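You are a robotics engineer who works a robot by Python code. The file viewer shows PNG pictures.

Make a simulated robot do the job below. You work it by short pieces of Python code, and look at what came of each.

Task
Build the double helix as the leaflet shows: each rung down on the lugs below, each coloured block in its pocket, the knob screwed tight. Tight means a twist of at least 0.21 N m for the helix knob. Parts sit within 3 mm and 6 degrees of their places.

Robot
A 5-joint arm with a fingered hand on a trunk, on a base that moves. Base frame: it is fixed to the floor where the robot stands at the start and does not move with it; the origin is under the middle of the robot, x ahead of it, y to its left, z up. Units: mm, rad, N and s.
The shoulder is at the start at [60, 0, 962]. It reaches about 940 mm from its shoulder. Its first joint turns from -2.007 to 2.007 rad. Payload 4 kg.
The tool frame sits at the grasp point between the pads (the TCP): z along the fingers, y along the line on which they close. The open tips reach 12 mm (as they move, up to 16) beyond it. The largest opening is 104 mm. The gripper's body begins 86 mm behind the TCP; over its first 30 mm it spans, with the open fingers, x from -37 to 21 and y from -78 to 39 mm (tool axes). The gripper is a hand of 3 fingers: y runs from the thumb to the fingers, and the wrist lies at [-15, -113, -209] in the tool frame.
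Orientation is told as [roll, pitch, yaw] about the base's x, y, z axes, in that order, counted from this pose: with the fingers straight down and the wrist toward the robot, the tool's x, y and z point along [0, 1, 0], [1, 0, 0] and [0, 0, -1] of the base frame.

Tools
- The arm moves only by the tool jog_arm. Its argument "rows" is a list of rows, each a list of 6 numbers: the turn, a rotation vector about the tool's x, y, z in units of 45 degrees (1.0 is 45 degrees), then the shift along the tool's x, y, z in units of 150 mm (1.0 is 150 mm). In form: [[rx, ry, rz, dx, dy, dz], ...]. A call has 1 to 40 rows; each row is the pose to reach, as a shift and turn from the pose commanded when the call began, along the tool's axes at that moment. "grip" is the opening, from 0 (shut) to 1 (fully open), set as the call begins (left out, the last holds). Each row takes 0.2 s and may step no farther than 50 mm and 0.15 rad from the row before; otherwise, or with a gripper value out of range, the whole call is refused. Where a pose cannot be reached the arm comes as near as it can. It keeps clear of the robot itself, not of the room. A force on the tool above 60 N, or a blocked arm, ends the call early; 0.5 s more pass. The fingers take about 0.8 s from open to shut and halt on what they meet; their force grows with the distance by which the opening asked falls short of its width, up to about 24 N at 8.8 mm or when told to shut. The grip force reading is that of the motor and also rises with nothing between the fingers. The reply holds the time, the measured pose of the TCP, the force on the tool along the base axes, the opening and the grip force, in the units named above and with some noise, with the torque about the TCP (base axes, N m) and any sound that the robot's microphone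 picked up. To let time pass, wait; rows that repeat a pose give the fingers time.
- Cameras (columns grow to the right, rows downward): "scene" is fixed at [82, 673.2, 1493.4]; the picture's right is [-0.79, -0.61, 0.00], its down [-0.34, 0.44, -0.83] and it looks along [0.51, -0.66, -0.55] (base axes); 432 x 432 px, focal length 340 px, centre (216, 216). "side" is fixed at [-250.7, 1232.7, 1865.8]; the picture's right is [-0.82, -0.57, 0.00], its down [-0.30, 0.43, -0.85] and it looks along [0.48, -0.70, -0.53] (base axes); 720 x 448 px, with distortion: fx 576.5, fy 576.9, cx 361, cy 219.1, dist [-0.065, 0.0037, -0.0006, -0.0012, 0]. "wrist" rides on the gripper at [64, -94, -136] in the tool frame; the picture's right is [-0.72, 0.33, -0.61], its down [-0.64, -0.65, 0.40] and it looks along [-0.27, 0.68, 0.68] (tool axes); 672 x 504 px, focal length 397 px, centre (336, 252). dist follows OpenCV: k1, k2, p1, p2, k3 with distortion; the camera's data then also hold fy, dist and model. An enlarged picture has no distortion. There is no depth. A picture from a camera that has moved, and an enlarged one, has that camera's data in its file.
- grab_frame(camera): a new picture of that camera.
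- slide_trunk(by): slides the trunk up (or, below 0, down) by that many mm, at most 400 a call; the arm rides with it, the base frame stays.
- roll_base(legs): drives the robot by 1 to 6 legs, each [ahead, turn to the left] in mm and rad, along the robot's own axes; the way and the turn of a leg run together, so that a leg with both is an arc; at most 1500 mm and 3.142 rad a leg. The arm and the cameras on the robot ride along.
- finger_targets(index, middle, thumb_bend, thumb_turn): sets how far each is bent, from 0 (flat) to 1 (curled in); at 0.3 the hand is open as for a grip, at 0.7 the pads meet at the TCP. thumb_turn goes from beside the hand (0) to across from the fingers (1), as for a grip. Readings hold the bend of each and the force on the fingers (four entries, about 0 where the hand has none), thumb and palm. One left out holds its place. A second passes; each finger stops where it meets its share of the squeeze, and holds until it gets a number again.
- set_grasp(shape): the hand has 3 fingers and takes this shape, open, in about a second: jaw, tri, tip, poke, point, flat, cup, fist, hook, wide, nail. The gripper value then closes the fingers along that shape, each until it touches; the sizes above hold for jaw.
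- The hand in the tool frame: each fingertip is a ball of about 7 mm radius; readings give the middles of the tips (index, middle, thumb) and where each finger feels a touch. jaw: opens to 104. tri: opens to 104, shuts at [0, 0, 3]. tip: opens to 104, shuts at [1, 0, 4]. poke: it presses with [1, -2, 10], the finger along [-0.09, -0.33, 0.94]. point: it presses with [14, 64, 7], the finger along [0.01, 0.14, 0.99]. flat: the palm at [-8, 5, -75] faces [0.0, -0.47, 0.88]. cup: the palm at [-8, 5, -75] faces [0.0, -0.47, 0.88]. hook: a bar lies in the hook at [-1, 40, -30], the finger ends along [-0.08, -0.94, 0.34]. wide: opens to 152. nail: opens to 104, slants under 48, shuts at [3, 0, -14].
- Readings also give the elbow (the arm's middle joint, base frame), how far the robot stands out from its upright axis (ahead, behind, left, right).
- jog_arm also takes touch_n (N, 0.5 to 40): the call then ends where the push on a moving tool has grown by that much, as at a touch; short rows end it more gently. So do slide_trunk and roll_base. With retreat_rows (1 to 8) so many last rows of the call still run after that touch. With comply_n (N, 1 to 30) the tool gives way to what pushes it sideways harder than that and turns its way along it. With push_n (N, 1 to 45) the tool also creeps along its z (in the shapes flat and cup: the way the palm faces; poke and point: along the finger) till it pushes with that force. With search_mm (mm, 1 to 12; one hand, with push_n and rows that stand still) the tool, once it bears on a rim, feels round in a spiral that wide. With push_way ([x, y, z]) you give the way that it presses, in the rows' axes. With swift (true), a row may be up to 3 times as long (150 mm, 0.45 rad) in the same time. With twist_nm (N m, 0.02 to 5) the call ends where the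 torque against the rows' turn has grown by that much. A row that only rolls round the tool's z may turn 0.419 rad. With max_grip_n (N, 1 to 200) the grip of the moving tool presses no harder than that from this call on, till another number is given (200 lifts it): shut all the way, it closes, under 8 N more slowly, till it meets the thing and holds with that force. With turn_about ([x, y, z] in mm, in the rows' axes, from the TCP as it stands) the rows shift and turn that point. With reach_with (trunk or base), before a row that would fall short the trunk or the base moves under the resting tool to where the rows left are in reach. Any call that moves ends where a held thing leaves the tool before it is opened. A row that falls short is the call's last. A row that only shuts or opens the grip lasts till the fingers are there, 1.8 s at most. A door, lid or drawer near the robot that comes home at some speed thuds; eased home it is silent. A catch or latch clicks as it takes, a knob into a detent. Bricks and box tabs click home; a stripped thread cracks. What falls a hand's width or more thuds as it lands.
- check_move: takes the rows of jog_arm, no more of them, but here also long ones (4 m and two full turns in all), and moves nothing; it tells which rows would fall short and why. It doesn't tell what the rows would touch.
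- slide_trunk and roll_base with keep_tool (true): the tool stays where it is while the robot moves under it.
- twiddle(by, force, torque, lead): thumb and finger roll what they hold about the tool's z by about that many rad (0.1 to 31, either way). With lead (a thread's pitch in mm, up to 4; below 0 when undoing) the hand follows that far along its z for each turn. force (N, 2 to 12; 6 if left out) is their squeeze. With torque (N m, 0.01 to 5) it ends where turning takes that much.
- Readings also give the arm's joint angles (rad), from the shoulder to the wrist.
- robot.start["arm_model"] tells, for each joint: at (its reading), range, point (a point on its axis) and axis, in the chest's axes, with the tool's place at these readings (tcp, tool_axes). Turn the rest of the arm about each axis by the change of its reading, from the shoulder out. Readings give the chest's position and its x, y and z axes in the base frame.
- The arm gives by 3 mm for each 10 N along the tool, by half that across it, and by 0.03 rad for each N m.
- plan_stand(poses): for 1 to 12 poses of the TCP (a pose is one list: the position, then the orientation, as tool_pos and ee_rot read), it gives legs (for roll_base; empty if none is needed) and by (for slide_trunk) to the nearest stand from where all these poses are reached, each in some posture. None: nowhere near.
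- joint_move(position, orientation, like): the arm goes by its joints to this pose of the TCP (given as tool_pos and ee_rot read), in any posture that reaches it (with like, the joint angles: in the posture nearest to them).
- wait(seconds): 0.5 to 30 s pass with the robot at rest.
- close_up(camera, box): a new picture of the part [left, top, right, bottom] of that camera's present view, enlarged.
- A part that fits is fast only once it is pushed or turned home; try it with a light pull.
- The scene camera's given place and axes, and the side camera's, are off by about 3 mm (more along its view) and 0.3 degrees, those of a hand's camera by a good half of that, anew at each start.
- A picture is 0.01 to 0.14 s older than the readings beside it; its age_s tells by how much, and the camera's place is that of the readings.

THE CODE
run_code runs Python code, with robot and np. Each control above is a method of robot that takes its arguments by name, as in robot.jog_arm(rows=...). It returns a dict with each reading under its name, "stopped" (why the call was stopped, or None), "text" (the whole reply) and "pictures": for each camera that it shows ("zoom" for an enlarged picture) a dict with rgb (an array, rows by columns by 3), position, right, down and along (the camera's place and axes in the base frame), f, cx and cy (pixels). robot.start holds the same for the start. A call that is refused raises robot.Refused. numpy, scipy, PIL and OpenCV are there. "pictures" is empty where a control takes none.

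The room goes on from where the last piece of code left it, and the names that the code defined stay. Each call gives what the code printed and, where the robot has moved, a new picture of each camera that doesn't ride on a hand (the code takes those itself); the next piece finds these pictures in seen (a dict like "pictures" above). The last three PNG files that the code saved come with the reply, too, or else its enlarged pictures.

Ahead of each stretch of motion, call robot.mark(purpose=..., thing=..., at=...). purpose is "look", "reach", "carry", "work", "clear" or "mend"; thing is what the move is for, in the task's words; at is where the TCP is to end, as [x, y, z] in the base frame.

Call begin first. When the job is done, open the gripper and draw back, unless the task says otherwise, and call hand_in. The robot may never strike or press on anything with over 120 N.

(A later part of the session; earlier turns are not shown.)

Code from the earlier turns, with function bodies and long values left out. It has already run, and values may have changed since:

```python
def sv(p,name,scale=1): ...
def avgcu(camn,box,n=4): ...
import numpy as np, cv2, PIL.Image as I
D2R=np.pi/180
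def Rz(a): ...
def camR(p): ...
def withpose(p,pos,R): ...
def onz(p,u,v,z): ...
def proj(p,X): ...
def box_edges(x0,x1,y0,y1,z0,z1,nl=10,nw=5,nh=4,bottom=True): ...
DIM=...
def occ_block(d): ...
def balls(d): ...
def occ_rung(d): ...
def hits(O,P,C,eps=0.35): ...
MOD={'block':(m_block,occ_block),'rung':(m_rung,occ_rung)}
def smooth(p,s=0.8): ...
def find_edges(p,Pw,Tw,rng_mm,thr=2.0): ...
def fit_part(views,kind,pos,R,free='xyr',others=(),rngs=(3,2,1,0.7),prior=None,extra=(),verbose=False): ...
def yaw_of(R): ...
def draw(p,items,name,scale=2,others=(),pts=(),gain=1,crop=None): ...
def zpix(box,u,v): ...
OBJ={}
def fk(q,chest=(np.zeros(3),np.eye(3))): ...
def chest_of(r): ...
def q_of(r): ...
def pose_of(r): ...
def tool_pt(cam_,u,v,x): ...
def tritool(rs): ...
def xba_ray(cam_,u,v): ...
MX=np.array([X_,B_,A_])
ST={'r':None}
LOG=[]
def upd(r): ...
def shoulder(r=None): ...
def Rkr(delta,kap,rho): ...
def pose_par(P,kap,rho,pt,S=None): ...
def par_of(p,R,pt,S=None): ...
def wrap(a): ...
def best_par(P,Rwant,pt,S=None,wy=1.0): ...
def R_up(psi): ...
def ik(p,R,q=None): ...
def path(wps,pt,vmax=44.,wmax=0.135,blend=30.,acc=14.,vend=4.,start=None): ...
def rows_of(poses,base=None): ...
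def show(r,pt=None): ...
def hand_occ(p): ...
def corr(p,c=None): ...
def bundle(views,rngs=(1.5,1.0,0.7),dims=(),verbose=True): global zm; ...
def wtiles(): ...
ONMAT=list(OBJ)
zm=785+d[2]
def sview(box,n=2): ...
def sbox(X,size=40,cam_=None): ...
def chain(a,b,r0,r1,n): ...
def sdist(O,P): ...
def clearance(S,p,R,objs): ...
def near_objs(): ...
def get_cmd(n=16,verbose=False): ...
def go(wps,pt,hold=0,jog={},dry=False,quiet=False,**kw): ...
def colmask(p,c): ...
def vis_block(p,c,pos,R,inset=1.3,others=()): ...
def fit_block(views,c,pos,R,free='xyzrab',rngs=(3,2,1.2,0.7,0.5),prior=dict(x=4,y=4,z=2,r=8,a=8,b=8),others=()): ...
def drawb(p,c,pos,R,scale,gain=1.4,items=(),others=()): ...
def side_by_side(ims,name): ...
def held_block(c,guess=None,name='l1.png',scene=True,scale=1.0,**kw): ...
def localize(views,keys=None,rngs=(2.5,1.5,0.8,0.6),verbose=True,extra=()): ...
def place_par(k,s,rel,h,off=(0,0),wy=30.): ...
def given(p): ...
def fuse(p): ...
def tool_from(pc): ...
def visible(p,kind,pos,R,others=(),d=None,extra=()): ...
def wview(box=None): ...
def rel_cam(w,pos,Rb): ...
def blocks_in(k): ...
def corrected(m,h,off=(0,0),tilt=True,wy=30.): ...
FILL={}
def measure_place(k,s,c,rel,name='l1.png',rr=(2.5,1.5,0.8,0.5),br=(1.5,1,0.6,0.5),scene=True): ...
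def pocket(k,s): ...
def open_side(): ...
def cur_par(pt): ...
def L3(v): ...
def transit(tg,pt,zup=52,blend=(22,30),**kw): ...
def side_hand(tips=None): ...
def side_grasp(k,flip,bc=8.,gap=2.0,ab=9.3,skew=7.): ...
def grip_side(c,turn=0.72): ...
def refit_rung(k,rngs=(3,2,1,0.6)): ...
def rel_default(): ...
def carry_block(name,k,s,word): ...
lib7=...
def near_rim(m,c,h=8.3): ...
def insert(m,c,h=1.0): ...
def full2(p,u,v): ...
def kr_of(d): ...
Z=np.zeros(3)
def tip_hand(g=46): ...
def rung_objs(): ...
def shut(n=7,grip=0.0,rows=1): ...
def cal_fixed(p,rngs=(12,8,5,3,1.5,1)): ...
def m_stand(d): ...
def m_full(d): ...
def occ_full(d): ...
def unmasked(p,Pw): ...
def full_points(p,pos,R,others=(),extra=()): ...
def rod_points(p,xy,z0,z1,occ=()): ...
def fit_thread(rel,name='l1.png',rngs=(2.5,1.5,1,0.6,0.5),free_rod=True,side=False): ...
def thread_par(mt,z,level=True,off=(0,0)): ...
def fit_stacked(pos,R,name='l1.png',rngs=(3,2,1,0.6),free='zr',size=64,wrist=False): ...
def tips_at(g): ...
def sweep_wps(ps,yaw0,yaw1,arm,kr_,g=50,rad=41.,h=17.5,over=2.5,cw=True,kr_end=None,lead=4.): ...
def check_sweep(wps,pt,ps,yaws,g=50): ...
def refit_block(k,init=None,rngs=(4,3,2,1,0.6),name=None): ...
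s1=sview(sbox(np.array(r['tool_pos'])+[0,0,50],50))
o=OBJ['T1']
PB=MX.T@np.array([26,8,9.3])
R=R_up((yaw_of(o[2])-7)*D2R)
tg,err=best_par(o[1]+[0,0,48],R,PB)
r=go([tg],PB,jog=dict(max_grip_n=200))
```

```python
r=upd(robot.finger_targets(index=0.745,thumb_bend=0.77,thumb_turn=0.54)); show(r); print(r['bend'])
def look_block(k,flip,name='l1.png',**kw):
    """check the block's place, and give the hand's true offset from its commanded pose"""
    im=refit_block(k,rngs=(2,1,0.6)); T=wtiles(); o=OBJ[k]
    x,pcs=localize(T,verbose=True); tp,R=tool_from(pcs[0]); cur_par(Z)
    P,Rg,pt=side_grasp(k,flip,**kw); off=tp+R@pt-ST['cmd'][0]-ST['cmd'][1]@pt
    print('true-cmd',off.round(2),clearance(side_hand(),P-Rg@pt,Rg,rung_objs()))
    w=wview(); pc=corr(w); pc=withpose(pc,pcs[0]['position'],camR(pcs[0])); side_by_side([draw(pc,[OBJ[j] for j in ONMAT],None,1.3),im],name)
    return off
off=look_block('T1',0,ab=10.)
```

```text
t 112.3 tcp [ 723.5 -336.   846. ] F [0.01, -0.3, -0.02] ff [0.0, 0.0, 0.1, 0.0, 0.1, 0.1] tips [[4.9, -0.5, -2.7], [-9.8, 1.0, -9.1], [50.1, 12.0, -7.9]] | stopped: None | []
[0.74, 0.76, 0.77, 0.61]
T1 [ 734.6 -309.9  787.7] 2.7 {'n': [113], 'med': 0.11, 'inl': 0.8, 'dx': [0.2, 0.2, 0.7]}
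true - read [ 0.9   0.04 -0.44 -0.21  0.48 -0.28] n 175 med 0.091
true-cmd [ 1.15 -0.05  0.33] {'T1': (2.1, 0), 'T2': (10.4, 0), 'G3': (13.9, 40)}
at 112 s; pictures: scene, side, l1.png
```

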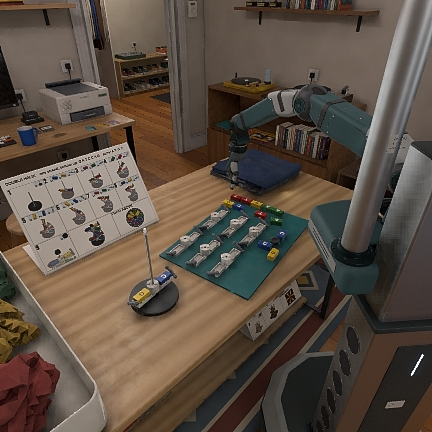

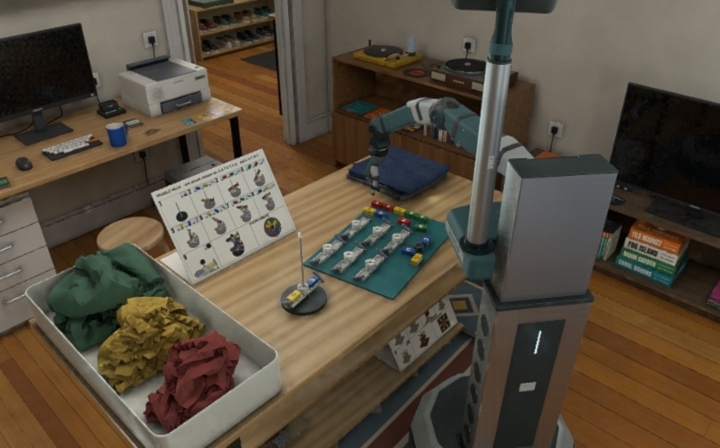

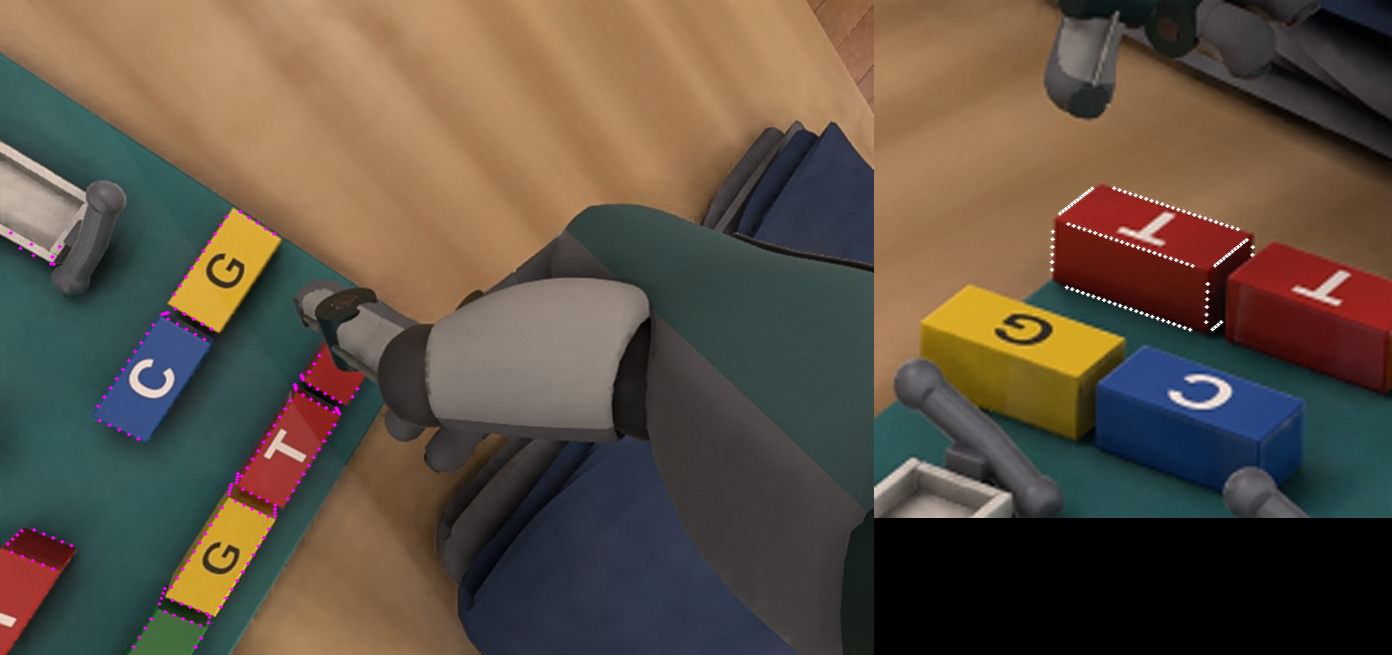

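```python
def descend_block(k,flip,off,**kw):
    P,R,pt=side_grasp(k,flip,**kw); tg,_=best_par(P-off*[0.8,0.8,0.5],R,pt); via=tg.copy(); via[2]+=18
    r=go([via,tg],pt,blend=4,vmax=9,jog=dict(touch_n=3)); return r
r=descend_block('T1',0,off,ab=10.)
if r['stopped'] is None:
    grip_side('T'); m=carry_block('T1','R5',-1,'red T block')
```

```text
t 114.7 tcp [ 723.4 -333.3  798.3] F [-0.4, -0.2, -0.6] pt [ 733.2 -308.6  788.3] ff [0.1, 0.1, 0.1, 0.0, 0.0, 0.0] tips [[4.9, -0.5, -2.7], [-9.8, 1.0, -9.1], [50.1, 12.0, -7.9]] | stopped: None | ["joints allow a turn about the tool's z of: [0.0, 0.0]"]
   off aim [-0.48  1.25  0.75] meas-cmd [-0.62  1.44  0.72] joints [ -1.9 -11.8  21.5 -14.8  -1. ] last dq [ -0.  34. -22. -12.  -0.]
t 115.7 tcp [ 724.6 -333.8  799.2] F [-0.09, 0.34, 0.86] ff [13.7, 0.0, 0.1, 0.1, 14.7, 0.0] tips [[4.9, -0.5, -2.7], [-9.8, 1.0, -9.1], [38.2, 5.3, -4.5]] | stopped: None | ['touch: [[11.0, -2.2, 0.0], -, [30.8, 1.5, -10.2]]']
gripped at [22.   6.3  9.3] {'n': [60], 'med': 0.034, 'inl': 0.9, 'dx': [0.2, -2.0, 1.2]}
tilt left [-0.6  0.2 -0. ] rho 84.0
t 119.5 tcp [ 532.1 -181.6  814.8] F [0.0, 0.5, -0.4] pt [ 552.9 -189.5  804.5] ff [2.7, 0.0, 0.0, 0.0, 2.7, 0.0] tips [[6.2, -0.7, -2.9], [-9.8, 1.0, -9.1], [42.8, 7.1, -5.6]] | stopped: None | ['touch: [[15.5, 10.1, -15.5], -, [33.5, 0.1, -11.9]]', "joints allow a turn about the tool's z of: [0.349, 0.0]"]
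   off aim [ 0.81 -1.13 -0.65] meas-cmd [ 1.07 -1.21 -1.09] joints [ 2.2  5.  -6.4  3.1  0.4] last dq [ -1.  69. -15. -53.   5.]
scene: rung moved [-0.03  0.   -0.08] block height vs wrist fit {'n': [70], 'med': 0.226, 'inl': 0.62, 'dx': [-1.0]}
block in pocket frame: along 2.46 across 2.27 up 14.12 yaw -0.6 roll -0.7 pitch -0.5 | hand [24.4  6.5  8.9] [ 8.8 -1.9  0. ] [61] 0.023 | rung {'n': 101, 'med': 0.035, 'inl': 0.98, 'dx': array([-0.28,  0.27, -1.06,  0.15]), 'hub': array([ 0.37, -1.  ])}
at 120 s; pictures: scene, side, l1.png
```

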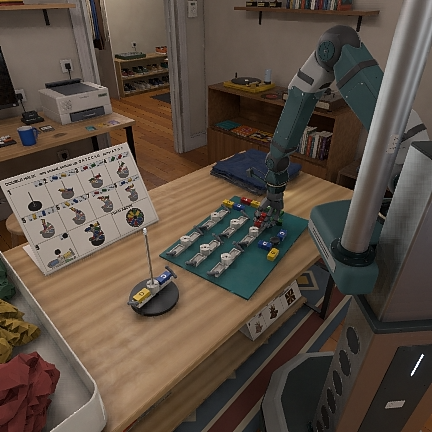

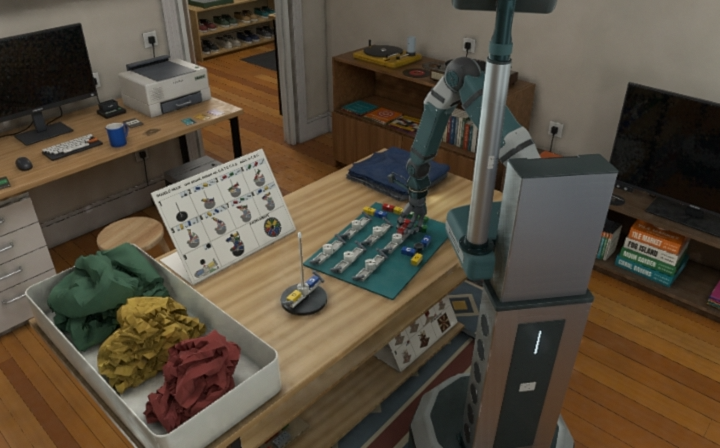

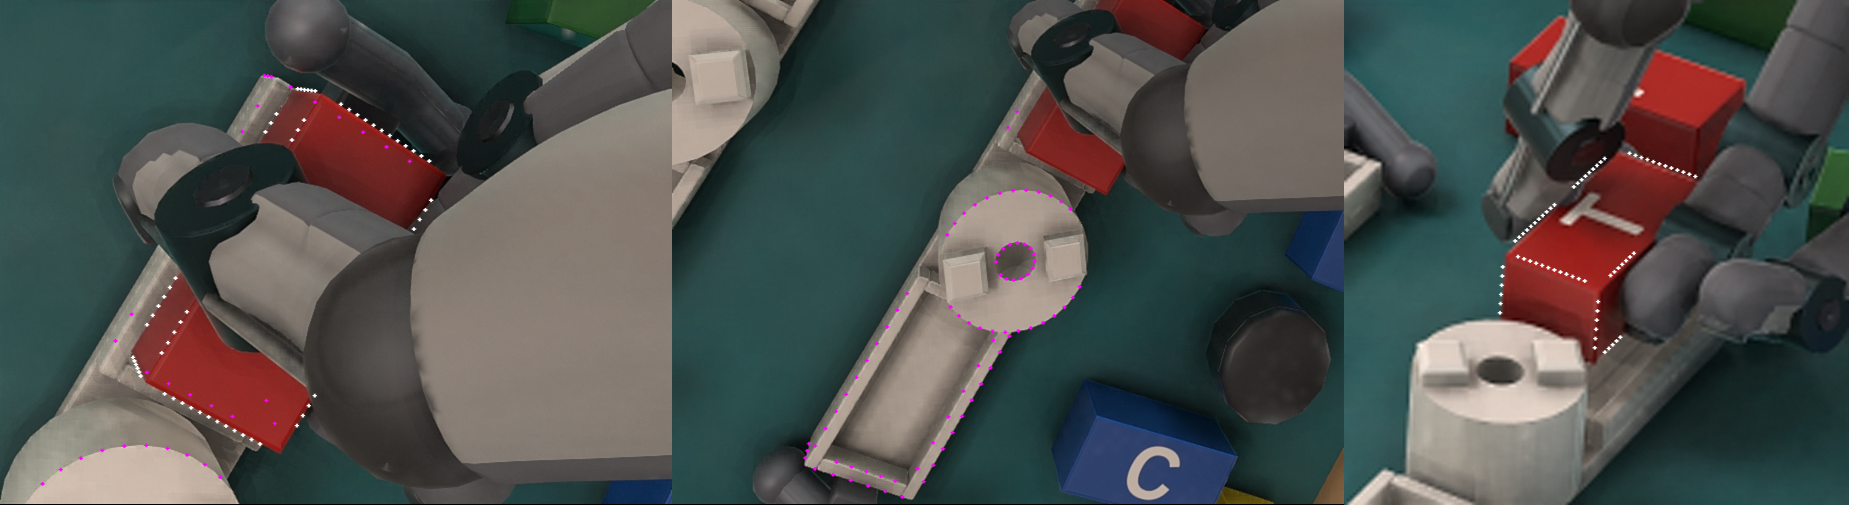

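```python
lib7=lib7.replace("        print('scene: rung moved',i2['dx'],'block height vs wrist fit',i3)\n",
"""        print('scene: rung moved',i2['dx'],'block height vs wrist fit',i3)
        if i3 and i3['inl']>0.5 and abs(i3['dx'][0])<1.6:
            d=w['position']-(pos+[0,0,14]); pos=pos+d/d[2]*i3['dx'][0]*0.6; rel=rel_cam(w,pos,Rb)
""")
open('lib7.py','w').write(lib7); exec(lib7); DEPTH_BIAS=1.0
m=near_rim(m,'T',h=8.8)
if np.abs(m['e'][:2]).max()<1.5 and abs(m['ang'][0])<1.2: m=insert(m,'T',h=2.0)
```

```text
t 120.3 tcp [ 528.  -178.8  810.5] F [0.1, -0.6, 0.1] pt [ 551.3 -187.8  800.9] ff [2.8, 0.1, 0.0, 0.1, 2.8, 0.0] tips [[6.2, -0.7, -2.9], [-9.8, 1.0, -9.1], [42.8, 7.1, -5.6]] | stopped: None | ['touch: [[15.1, 9.0, -15.5], -, [34.3, 1.0, -12.5]]', "joints allow a turn about the tool's z of: [0.349, 0.0]"]
   off aim [-0.43 -0.59  0.27] meas-cmd [-0.39 -0.65  0.27] joints [ 1.5 -0.9  0.2  2.5  2.9] last dq [ -6.   3.  20. -37.  -7.]
scene: rung moved [-0.01 -0.   -0.03] block height vs wrist fit {'n': [62], 'med': 0.202, 'inl': 0.78, 'dx': [-0.7]}
block in pocket frame: along -0.72 across -0.79 up 8.58 yaw -0.0 roll 0.5 pitch -0.2 | hand [24.3  6.5  9.6] [ 8.8 -2.1 -0.2] [61] 0.038 | rung {'n': 106, 'med': 0.039, 'inl': 1.0, 'dx': array([-0.13,  0.17, -0.66,  0.16]), 'hub': array([-0.13, -0.99])}
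t 121.6 tcp [ 530.1 -178.   804.3] F [0.3, -0.2, -0.4] pt [ 553.3 -187.   794. ] ff [2.9, 0.0, 0.1, 0.1, 2.7, 0.0] tips [[5.7, -0.8, -3.7], [-9.8, 1.0, -9.1], [42.8, 7.1, -5.6]] | stopped: None | ['touch: [[14.6, 10.9, -15.6], -, [34.6, 1.4, -11.7]]', "joints allow a turn about the tool's z of: [0.349, 0.0]"]
   off aim [0.88 0.83 0.65] meas-cmd [0.64 0.54 0.76] joints [-2.3 -1.6 -1.5  4.5  7.4] last dq [-0. 10. -3. -7.  0.]
scene: rung moved [0.36 0.13 0.23] block height vs wrist fit {'n': [42], 'med': 0.143, 'inl': 0.72, 'dx': [-0.4]}
block in pocket frame: along -0.34 across -0.39 up 1.42 yaw -0.2 roll -1.9 pitch -0.1 | hand [23.7  6.6  9.2] [ 8.8  0.2 -0.2] [61] 0.045 | rung {'n': 103, 'med': 0.049, 'inl': 0.99, 'dx': array([ 0.1 , -0.06,  0.25,  0.13]), 'hub': array([0.14, 0.06])}
at 122 s; pictures: scene, side, l1.png
```

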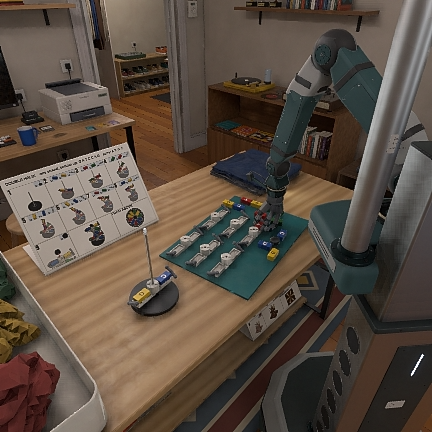

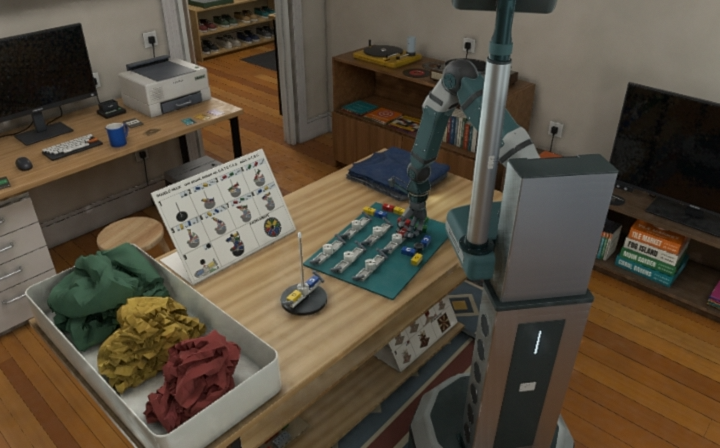

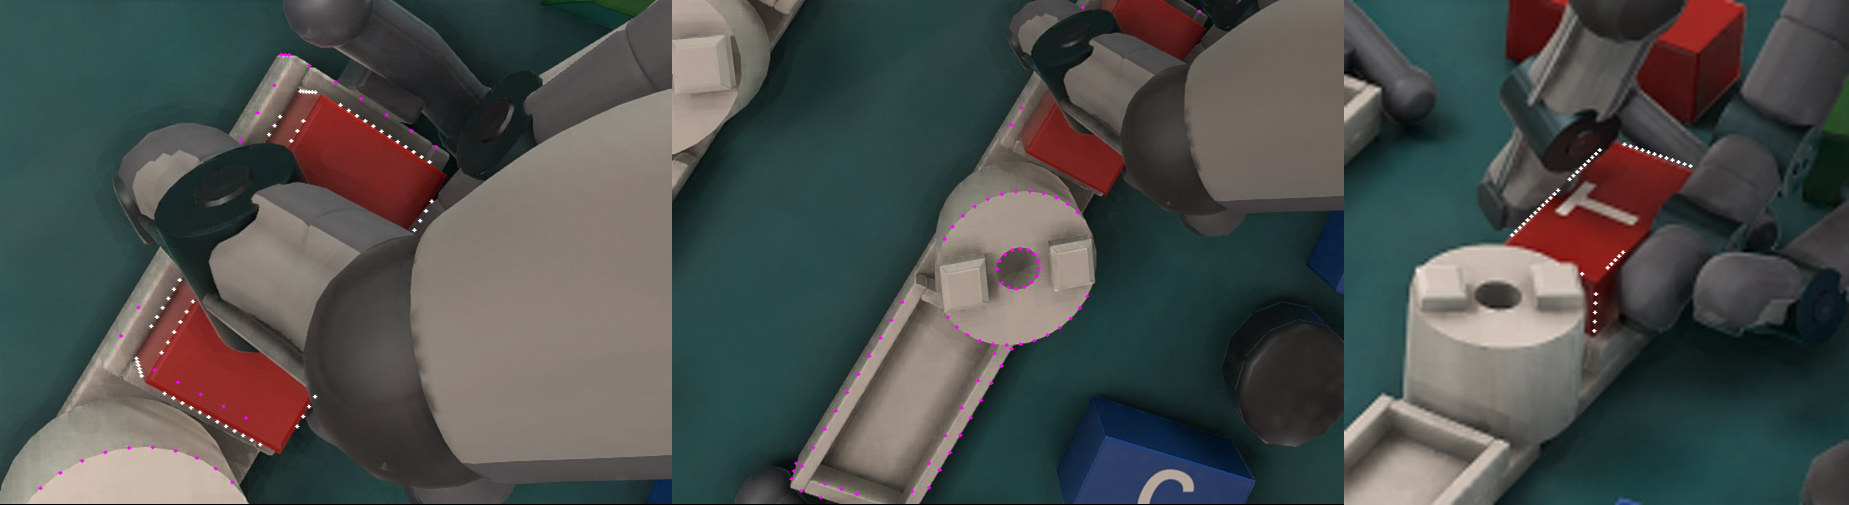

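```python
WORD={'A':'green A block','T':'red T block','G':'yellow G block','C':'blue C block'}
def release_block(m,c):
    robot.mark(purpose='clear',thing=WORD[c],at=L3(np.array(ST['r']['tool_pos'])+[0,0,45]))
    open_side(); FILL.setdefault(m['k'],{})[m['s']]=c
def hover_block(k,flip,h=24,**kw):
    kw.setdefault('ab',10.); P,R,pt=side_grasp(k,flip,**kw); print('plan',clearance(side_hand(),P-R@pt,R,rung_objs()))
    tg,err=best_par(P+[0,0,h],R,pt); robot.mark(purpose='reach',thing=WORD[k[0]],at=L3(P-R@pt))
    r=transit(tg,pt,zup=58); return look_block(k,flip,**kw)
def show_rung(k,name='l2.png'):
    refit_rung(k); o=OBJ[k]; s1=corr(sview(sbox(o[1]+[0,0,10],56),2)); im=draw(s1,[],None,2,gain=1.1)
    for s,c in FILL.get(k,{}).items():
        pos,R,inf=fit_block([s1],c,pocket(k,s),o[2],free='zab',rngs=(2,1,0.6),others=[o]); print('  block',s,c,'height/tilts off the seat',inf)
        E=vis_block(s1,c,pocket(k,s),o[2],1.1,[o])
        for u,v in proj(s1,E[:,:3]@o[2].T+pocket(k,s))*2: cv2.circle(im,(int((u-.5)*16),int((v-.5)*16)),16,(255,255,255),-1,cv2.LINE_AA,4)
    I.fromarray(im).save(name)
release_block(m,'T'); off=hover_block('A3',0); show_rung('R5')
```

```text
t 122.9 tcp [ 529.7 -178.2  804.4] F [0.24, -0.04, 1.02] ff [0.0, 0.0, 0.0, 0.1, 0.0, 0.1] tips [[6.0, -0.1, -2.4], [-9.8, 1.0, -9.1], [51.1, 4.1, -10.3]] | stopped: None | []
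plan {'A3': (2.1, 0), 'T3': (4.9, 13), 'A2': (4.9, 21)}
t 127.2 tcp [ 521.6 -286.1  821.2] F [-0.1, 1.4, 0.1] pt [ 523.6 -258.5  811.2] ff [0.0, 0.0, 0.0, 0.1, 0.0, 0.0] tips [[6.0, -0.1, -2.4], [-9.8, 1.0, -9.1], [56.6, 6.9, -12.5]] | stopped: None | ["joints allow a turn about the tool's z of: [0.0, 0.0]"]
   off aim [ 1.04 -0.44 -0.49] meas-cmd [ 1.18 -0.34 -0.31] joints [-0.2  4.6 -8.6  8.3  1. ] last dq [ -1.  59. -17. -43. -32.]
A3 [ 522.6 -258.   787.7] 19.6 {'n': [78], 'med': 0.08, 'inl': 0.9, 'dx': [-0.0, 0.1, 0.1]}
true - read [ 0.43  0.2   1.03 -0.23  0.04 -0.15] n 251 med 0.101
true-cmd [ 0.62 -0.21  0.15] {'A3': (2.1, 0), 'T3': (4.9, 13), 'A2': (5.1, 21)}
R5 [ 551.5 -148.6  787.7] 91.4 {'n': 104, 'med': 0.048, 'inl': 0.89, 'dx': array([ 1.05, -1.87, -1.51])}
  block -1 T height/tilts off the seat {'n': [70], 'med': 0.06, 'inl': 0.86, 'dx': [0.8, 1.6, 0.5]}
at 127 s; pictures: scene, side, l1.png, l2.png
```

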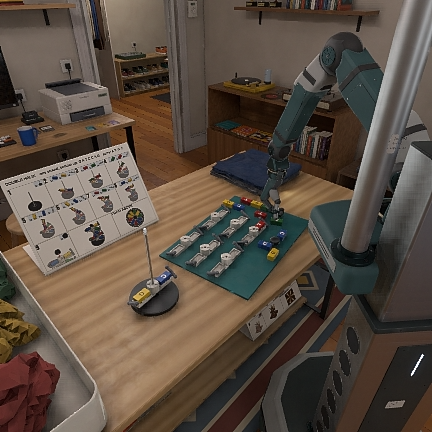

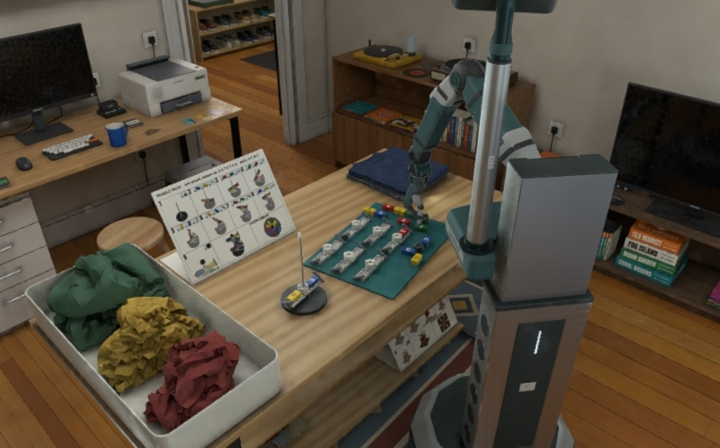

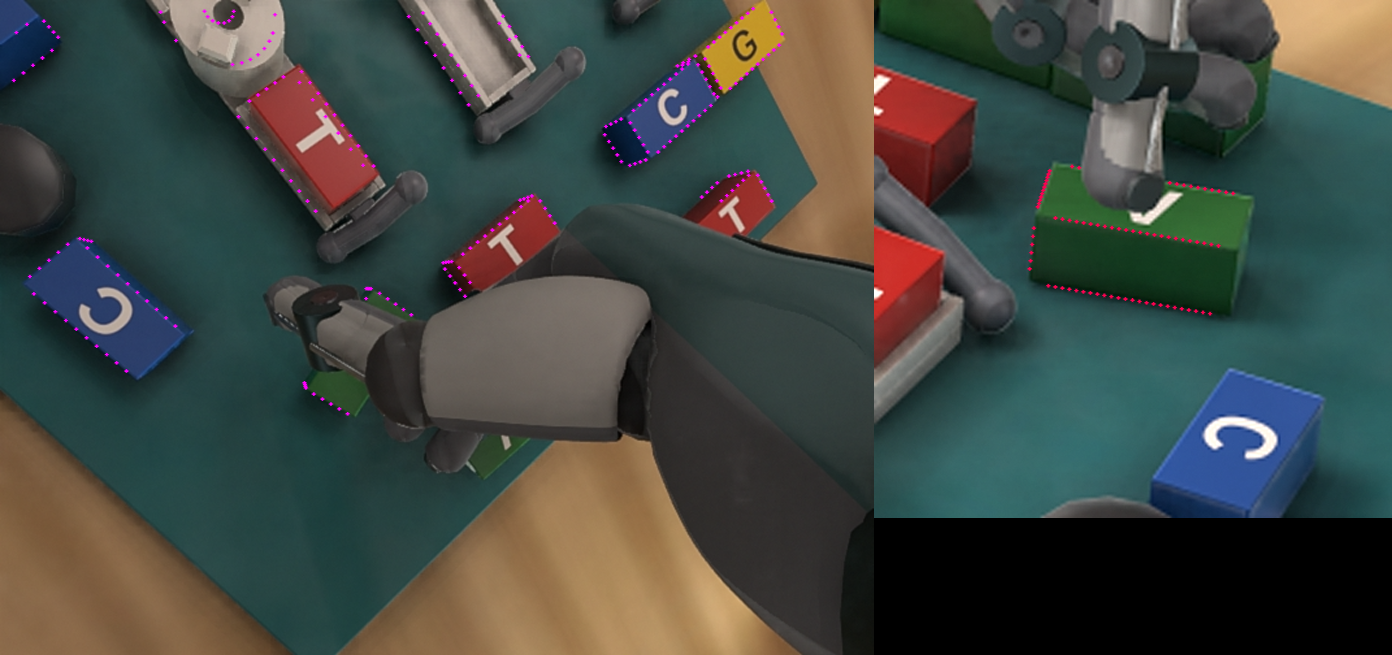

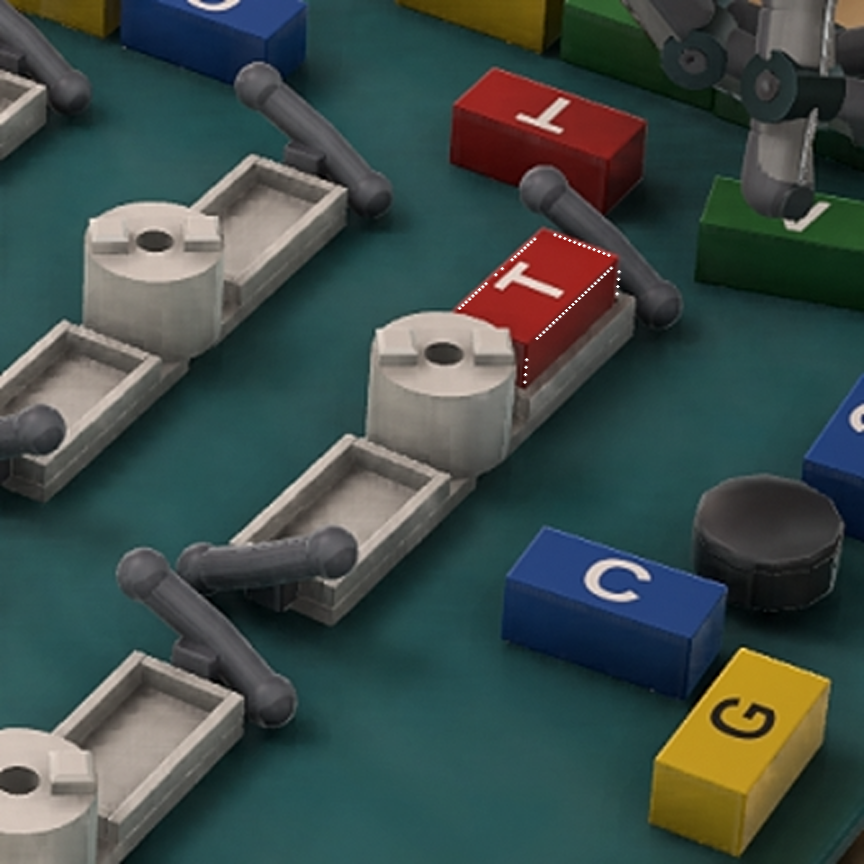

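```python
def open_side():
    r=upd(robot.finger_targets(index=0.745,thumb_bend=0.77,thumb_turn=0.55)); show(r); return r
def grip_side(c,turn=0.72):
    r=upd(robot.finger_targets(thumb_bend=0.77,thumb_turn=turn)); show(r); return r
def place_clear(k,s):
    rel=rel_default(); t_,e=place_par(k,s,rel,2); p,R,_=pose_par(t_[:3],t_[3],t_[4],rel[0])
    T=np.array([[5.5,-1,-3],[-9.8,1,-8],[51,12,-8]])@MX; d=rung_objs(); d.pop(k); print('at the pocket',clearance(side_hand(T),p,R,d),ik(p,R)[0].round(2))
place_clear('R5',1)
r=descend_block('A3',0,off,ab=10.)
if r['stopped'] is None:
    r=grip_side('A')
    if min(r['finger forces'][0],r['finger forces'][4])>2: m=carry_block('A3','R5',1,WORD['A'])
```

```text
at the pocket {'R6': (6.7, 31), 'R2': (9.1, 15), 'C4': (11.3, 40)} [-0.95  0.81  1.93  0.36 -1.34]
t 128.5 tcp [ 519.7 -284.6  797.4] F [0.3, 0.1, -0.2] pt [ 521.8 -257.   787.4] ff [0.0, 0.0, 0.0, 0.0, 0.2, 0.0] tips [[6.0, -0.1, -2.4], [-9.8, 1.0, -9.1], [56.6, 6.9, -12.5]] | stopped: None | ["joints allow a turn about the tool's z of: [0.0, 0.0]"]
   off aim [-0.32  0.8  -0.17] meas-cmd [-0.43  0.89 -0.12] joints [-1.2  1.3 -1.5  4.8  4.5] last dq [ -0.  41. -14. -28.   0.]
t 129.8 tcp [ 520.7 -285.1  799.3] F [0.03, 0.55, 2.03] ff [13.5, 0.0, 0.1, 0.0, 14.1, 0.0] tips [[4.8, 0.1, -0.9], [-9.8, 1.0, -9.1], [37.4, 5.6, -2.6]] | stopped: None | ['touch: [[9.4, -2.7, -1.2], -, [30.9, 1.1, -10.2]]']
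gripped at [22.1  8.   9.3] {'n': [30], 'med': 0.091, 'inl': 0.94, 'dx': [2.4, -1.4, 2.4]}
tilt left [0.2 0.  0. ] rho -75.0
t 131.1 tcp [ 527.  -266.5  852.2] F [0.6, -0.5, -0.6] pt [ 525.5 -243.4  842.9] ff [0.1, 0.1, 0.0, 0.0, 0.0, 0.0] tips [[4.9, -1.1, -2.4], [-9.8, 1.0, -9.1], [34.2, 9.4, -0.3]] | stopped: stopped in row 5: the held thing left the tool; the commanded pose is now the measured one | ["joints allow a turn about the tool's z of: [0.0, 0.0]", 'stopped in row 5: the held thing left the tool; the commanded pose is now the measured one']
   off aim [ -24.97 -136.26   37.69] meas-cmd [-1.13 -1.13  0.  ] joints [ 2.9 -2.4  5.  -5.1 -5.7] last dq [ -2.  61. -17. -45.  -3.]
Traceback (most recent call last):
  File "code76", line 13, in <module>
    if min(r['finger forces'][0],r['finger forces'][4])>2: m=carry_block('A3','R5',1,WORD['A'])
                                                             ~~~~~~~~~~~^^^^^^^^^^^^^^^^^^^^^^^
  File "code44", line 15, in carry_block
    return measure_place(k,s,c,rel,br=(3,2,1.2,0.7,0.5))
ValueError: need at least one array to concatenate
at 131 s; pictures: scene, side, 1153_zoom.png, 1154_zoom.png, 1155_zoom.png
```

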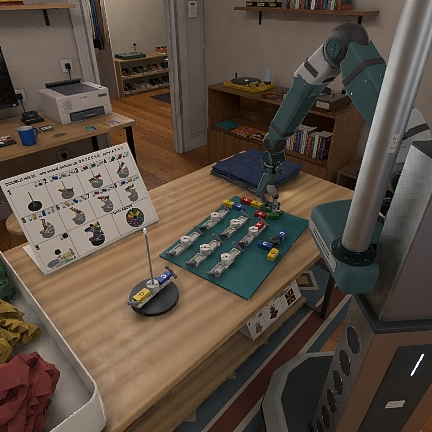

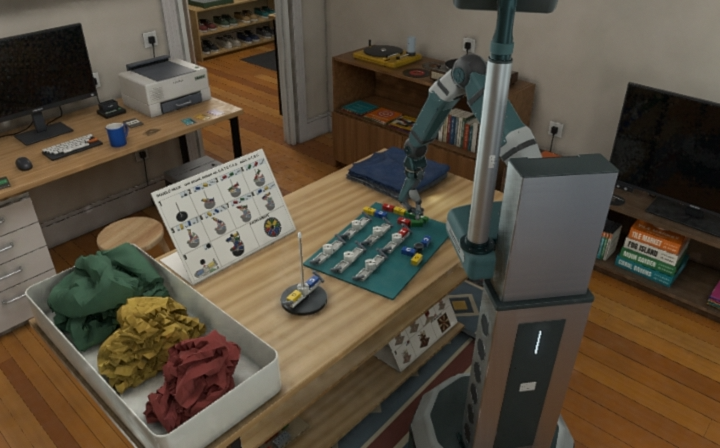

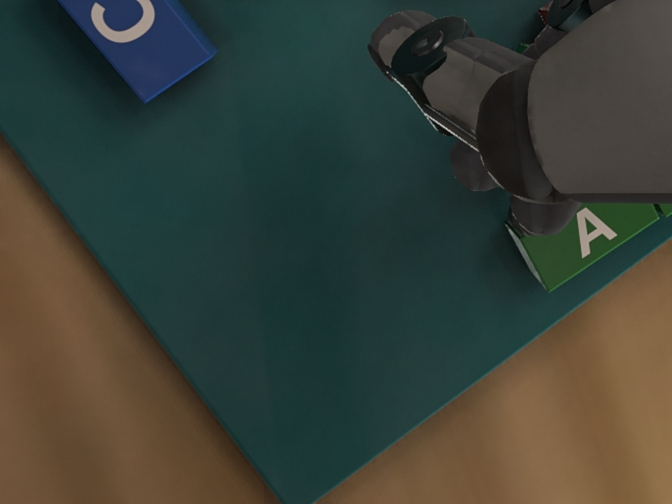

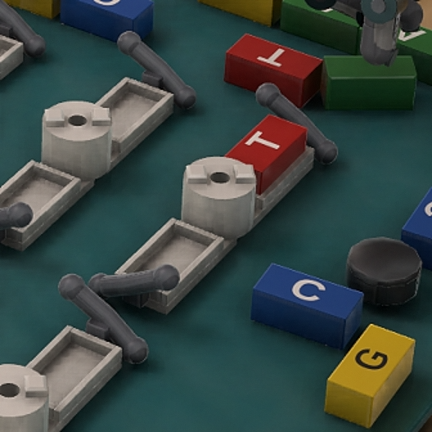

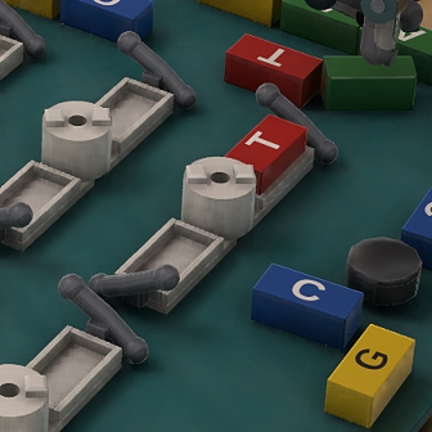

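```python
ONMAT.append('A3')
s1=corr(sview(sbox(np.r_[550,-275,797],34),3)); draw(s1,[OBJ['T3'],OBJ['A2'],OBJ['A1'],OBJ['R5']],'l1.png',2.2,gain=1.6);
sd=avgcu('side',[390,200,438,230],3); sd['cam']='side'; draw(sd,[],'l2.png',1.5,gain=1.6);
w=corr(wview([250,130,530,340])); draw(w,[],'l3.png',1.5,gain=1.6);
```

```text
at 131 s; pictures: l1.png, l2.png, l3.png
```

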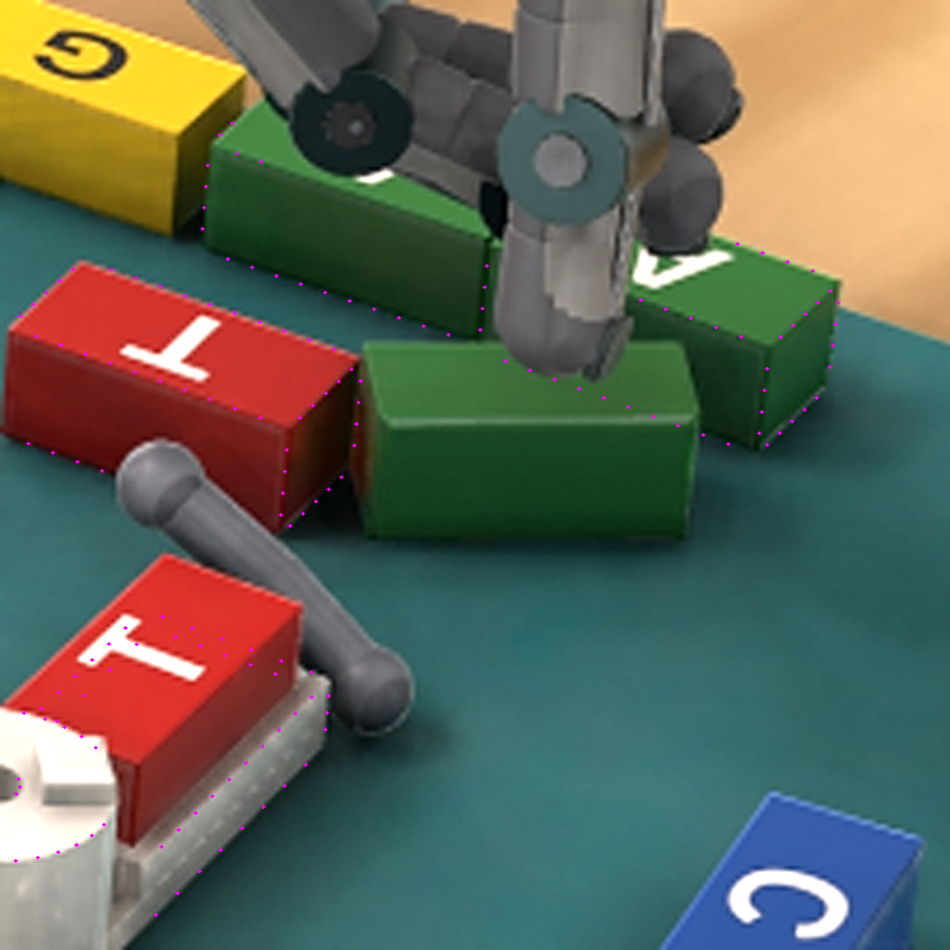

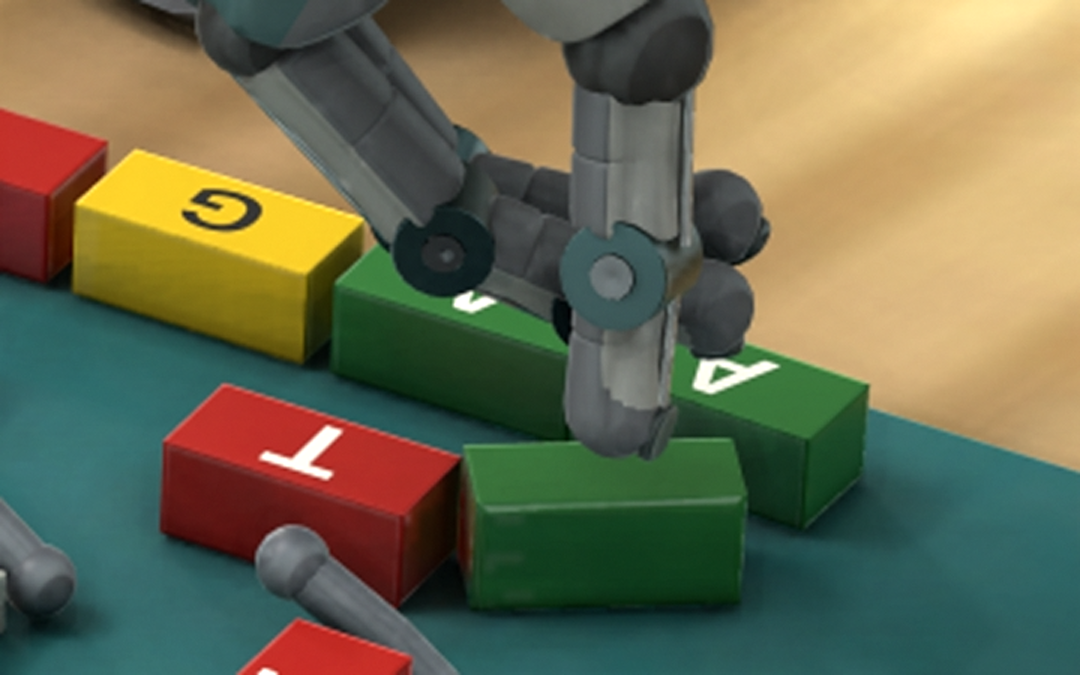

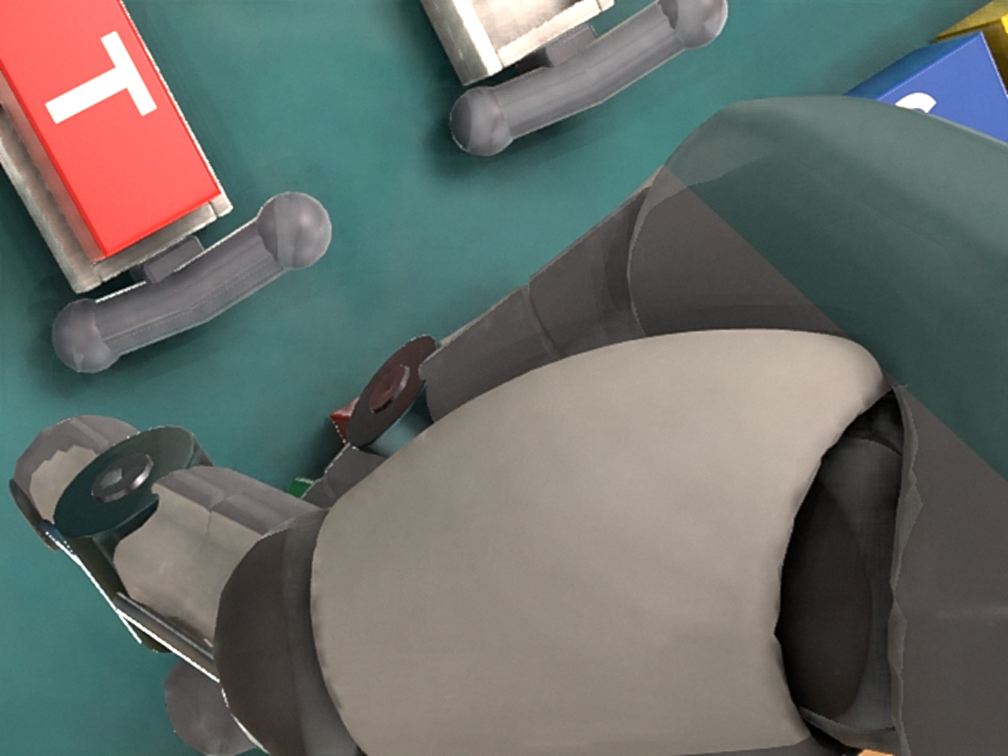

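```python
def with_side(f):
    DIM['W'],DIM['H']=DIM['H'],DIM['W']
    try: return f()
    finally: DIM['W'],DIM['H']=DIM['H'],DIM['W']
a=onz(s1,378/2.2,380/2.2,zm+20); b=onz(s1,688/2.2,378/2.2,zm+20); print(a,b)
p2,R2,inf=with_side(lambda:fit_block([s1],'A',np.r_[((a+b)/2)[:2],zm],Rz(np.arctan2(*(a-b)[1::-1])),free='xyr',rngs=(2,1,0.6))); print(p2,yaw_of(R2),inf)
p3,R3,inf=fit_block([s1],'A',p2,R2,free='xyr',rngs=(2,1,0.6)); print('if flat:',inf)
MOD['onside']=(lambda d:np.array(box_edges(-21,21,-8.55,8.55,0,20)),lambda d:[('box',np.array([-21,-8.55,0]),np.array([21,8.55,20.]))])
OBJ['A3']=['onside',p2,R2]
T=np.array([[5.5,-1,-3],[-9.8,1,-8],[50,12,-8]])@MX
for k in ('A2','A1'):
  for flip in (0,1):
    for bc in (8,12):
        P,R,pt=side_grasp(k,flip,ab=9,skew=9,bc=bc); print(k,flip,bc,clearance(side_hand(T),P-R@pt,R,rung_objs()))
```

```text
[ 564.27960296 -264.49871328  807.67464183] [ 532.11673164 -289.31391835  807.67464183]
[ 547.12677555 -274.95043345  787.67464183] 37.108210465434034 {'n': [58], 'med': 0.082, 'inl': 0.87, 'dx': [-1.1, 2.0, -0.5]}
if flat: {'n': [44], 'med': 0.195, 'inl': 0.64, 'dx': [-0.0, -1.4, -9.0]}
A2 0 8 {'A2': (1.3, 0), 'A1': (2.5, 10), 'A3': (4.3, 40)}
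A2 0 12 {'A2': (1.3, 0), 'A3': (1.9, 40), 'A1': (3.2, 11)}
A2 1 8 {'A3': (-11.3, 24), 'A2': (1.3, 0), 'T3': (6.2, 20)}
A2 1 12 {'A3': (-10.3, 26), 'A2': (1.3, 0), 'T3': (4.2, 20)}
A1 0 8 {'A1': (1.3, 0), 'G1': (4.2, 10), 'A2': (7.5, 0)}
A1 0 12 {'A1': (1.3, 0), 'A2': (4.8, 0), 'G1': (4.8, 11)}
A1 1 8 {'A3': (-3.5, 31), 'T3': (-1.1, 29), 'A1': (1.3, 0)}
A1 1 12 {'A3': (-1.5, 31), 'T3': (-1.1, 30), 'A1': (1.3, 0)}
at 131 s; pictures: none, as the robot has not moved
```

```python
def grip_side(c,turn=0.70):
    r=upd(robot.finger_targets(thumb_turn=turn)); show(r); return r
robot.mark(purpose='mend',thing='green A block',at=[585,-340,797])
open_side()
GK=dict(ab=8.8,skew=9.5,gap=2.2,bc=8.)
def hover_block(k,flip,h=24,purpose='reach',**kw):
    P,R,pt=side_grasp(k,flip,**kw); print('plan',clearance(side_hand(),P-R@pt,R,rung_objs()))
    tg,err=best_par(P+[0,0,h],R,pt); robot.mark(purpose=purpose,thing=WORD[k[0]],at=L3(P-R@pt))
    r=transit(tg,pt,zup=58); return look_block(k,flip,**kw)
off=hover_block('A1',0,purpose='mend',**GK)
```

```text
t 132.4 tcp [ 528.4 -265.6  852.3] F [0.0, 0.3, 0.14] ff [0.1, 0.0, 0.0, 0.0, 0.0, 0.0] tips [[4.9, -1.1, -2.4], [-9.8, 1.0, -9.1], [43.7, 10.0, -4.6]] | stopped: None | []
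plan {'A1': (-2.4, 41), 'G1': (4.9, 10), 'A2': (7.7, 0)}
t 134.4 tcp [ 582.9 -342.5  819.4] F [0.0, -0.4, 0.3] pt [ 593.9 -317.6  810.5] ff [0.0, 0.0, 0.1, 0.0, 0.0, 0.0] tips [[4.9, -1.1, -2.4], [-9.8, 1.0, -9.1], [49.0, 10.8, -7.0]] | stopped: None | ["joints allow a turn about the tool's z of: [0.0, 0.0]"]
   off aim [ 0.2  -1.14 -1.15] meas-cmd [ 0.02 -0.93 -0.93] joints [ 1.4  4.8 -6.6  5.4 -2.7] last dq [  4.  54. -27. -27.  12.]
A1 [ 593.5 -316.3  787.7] 2.0 {'n': [93], 'med': 0.092, 'inl': 0.98, 'dx': [-0.1, 0.2, -0.7]}
true - read [ 0.17  0.58  0.46 -0.43 -0.38 -0.1 ] n 189 med 0.097
true-cmd [-0.01  0.17 -0.5 ] {'A1': (2.1, 0), 'G1': (5.1, 10), 'A2': (7.3, 0)}
at 134 s; pictures: scene, side, l1.png
```

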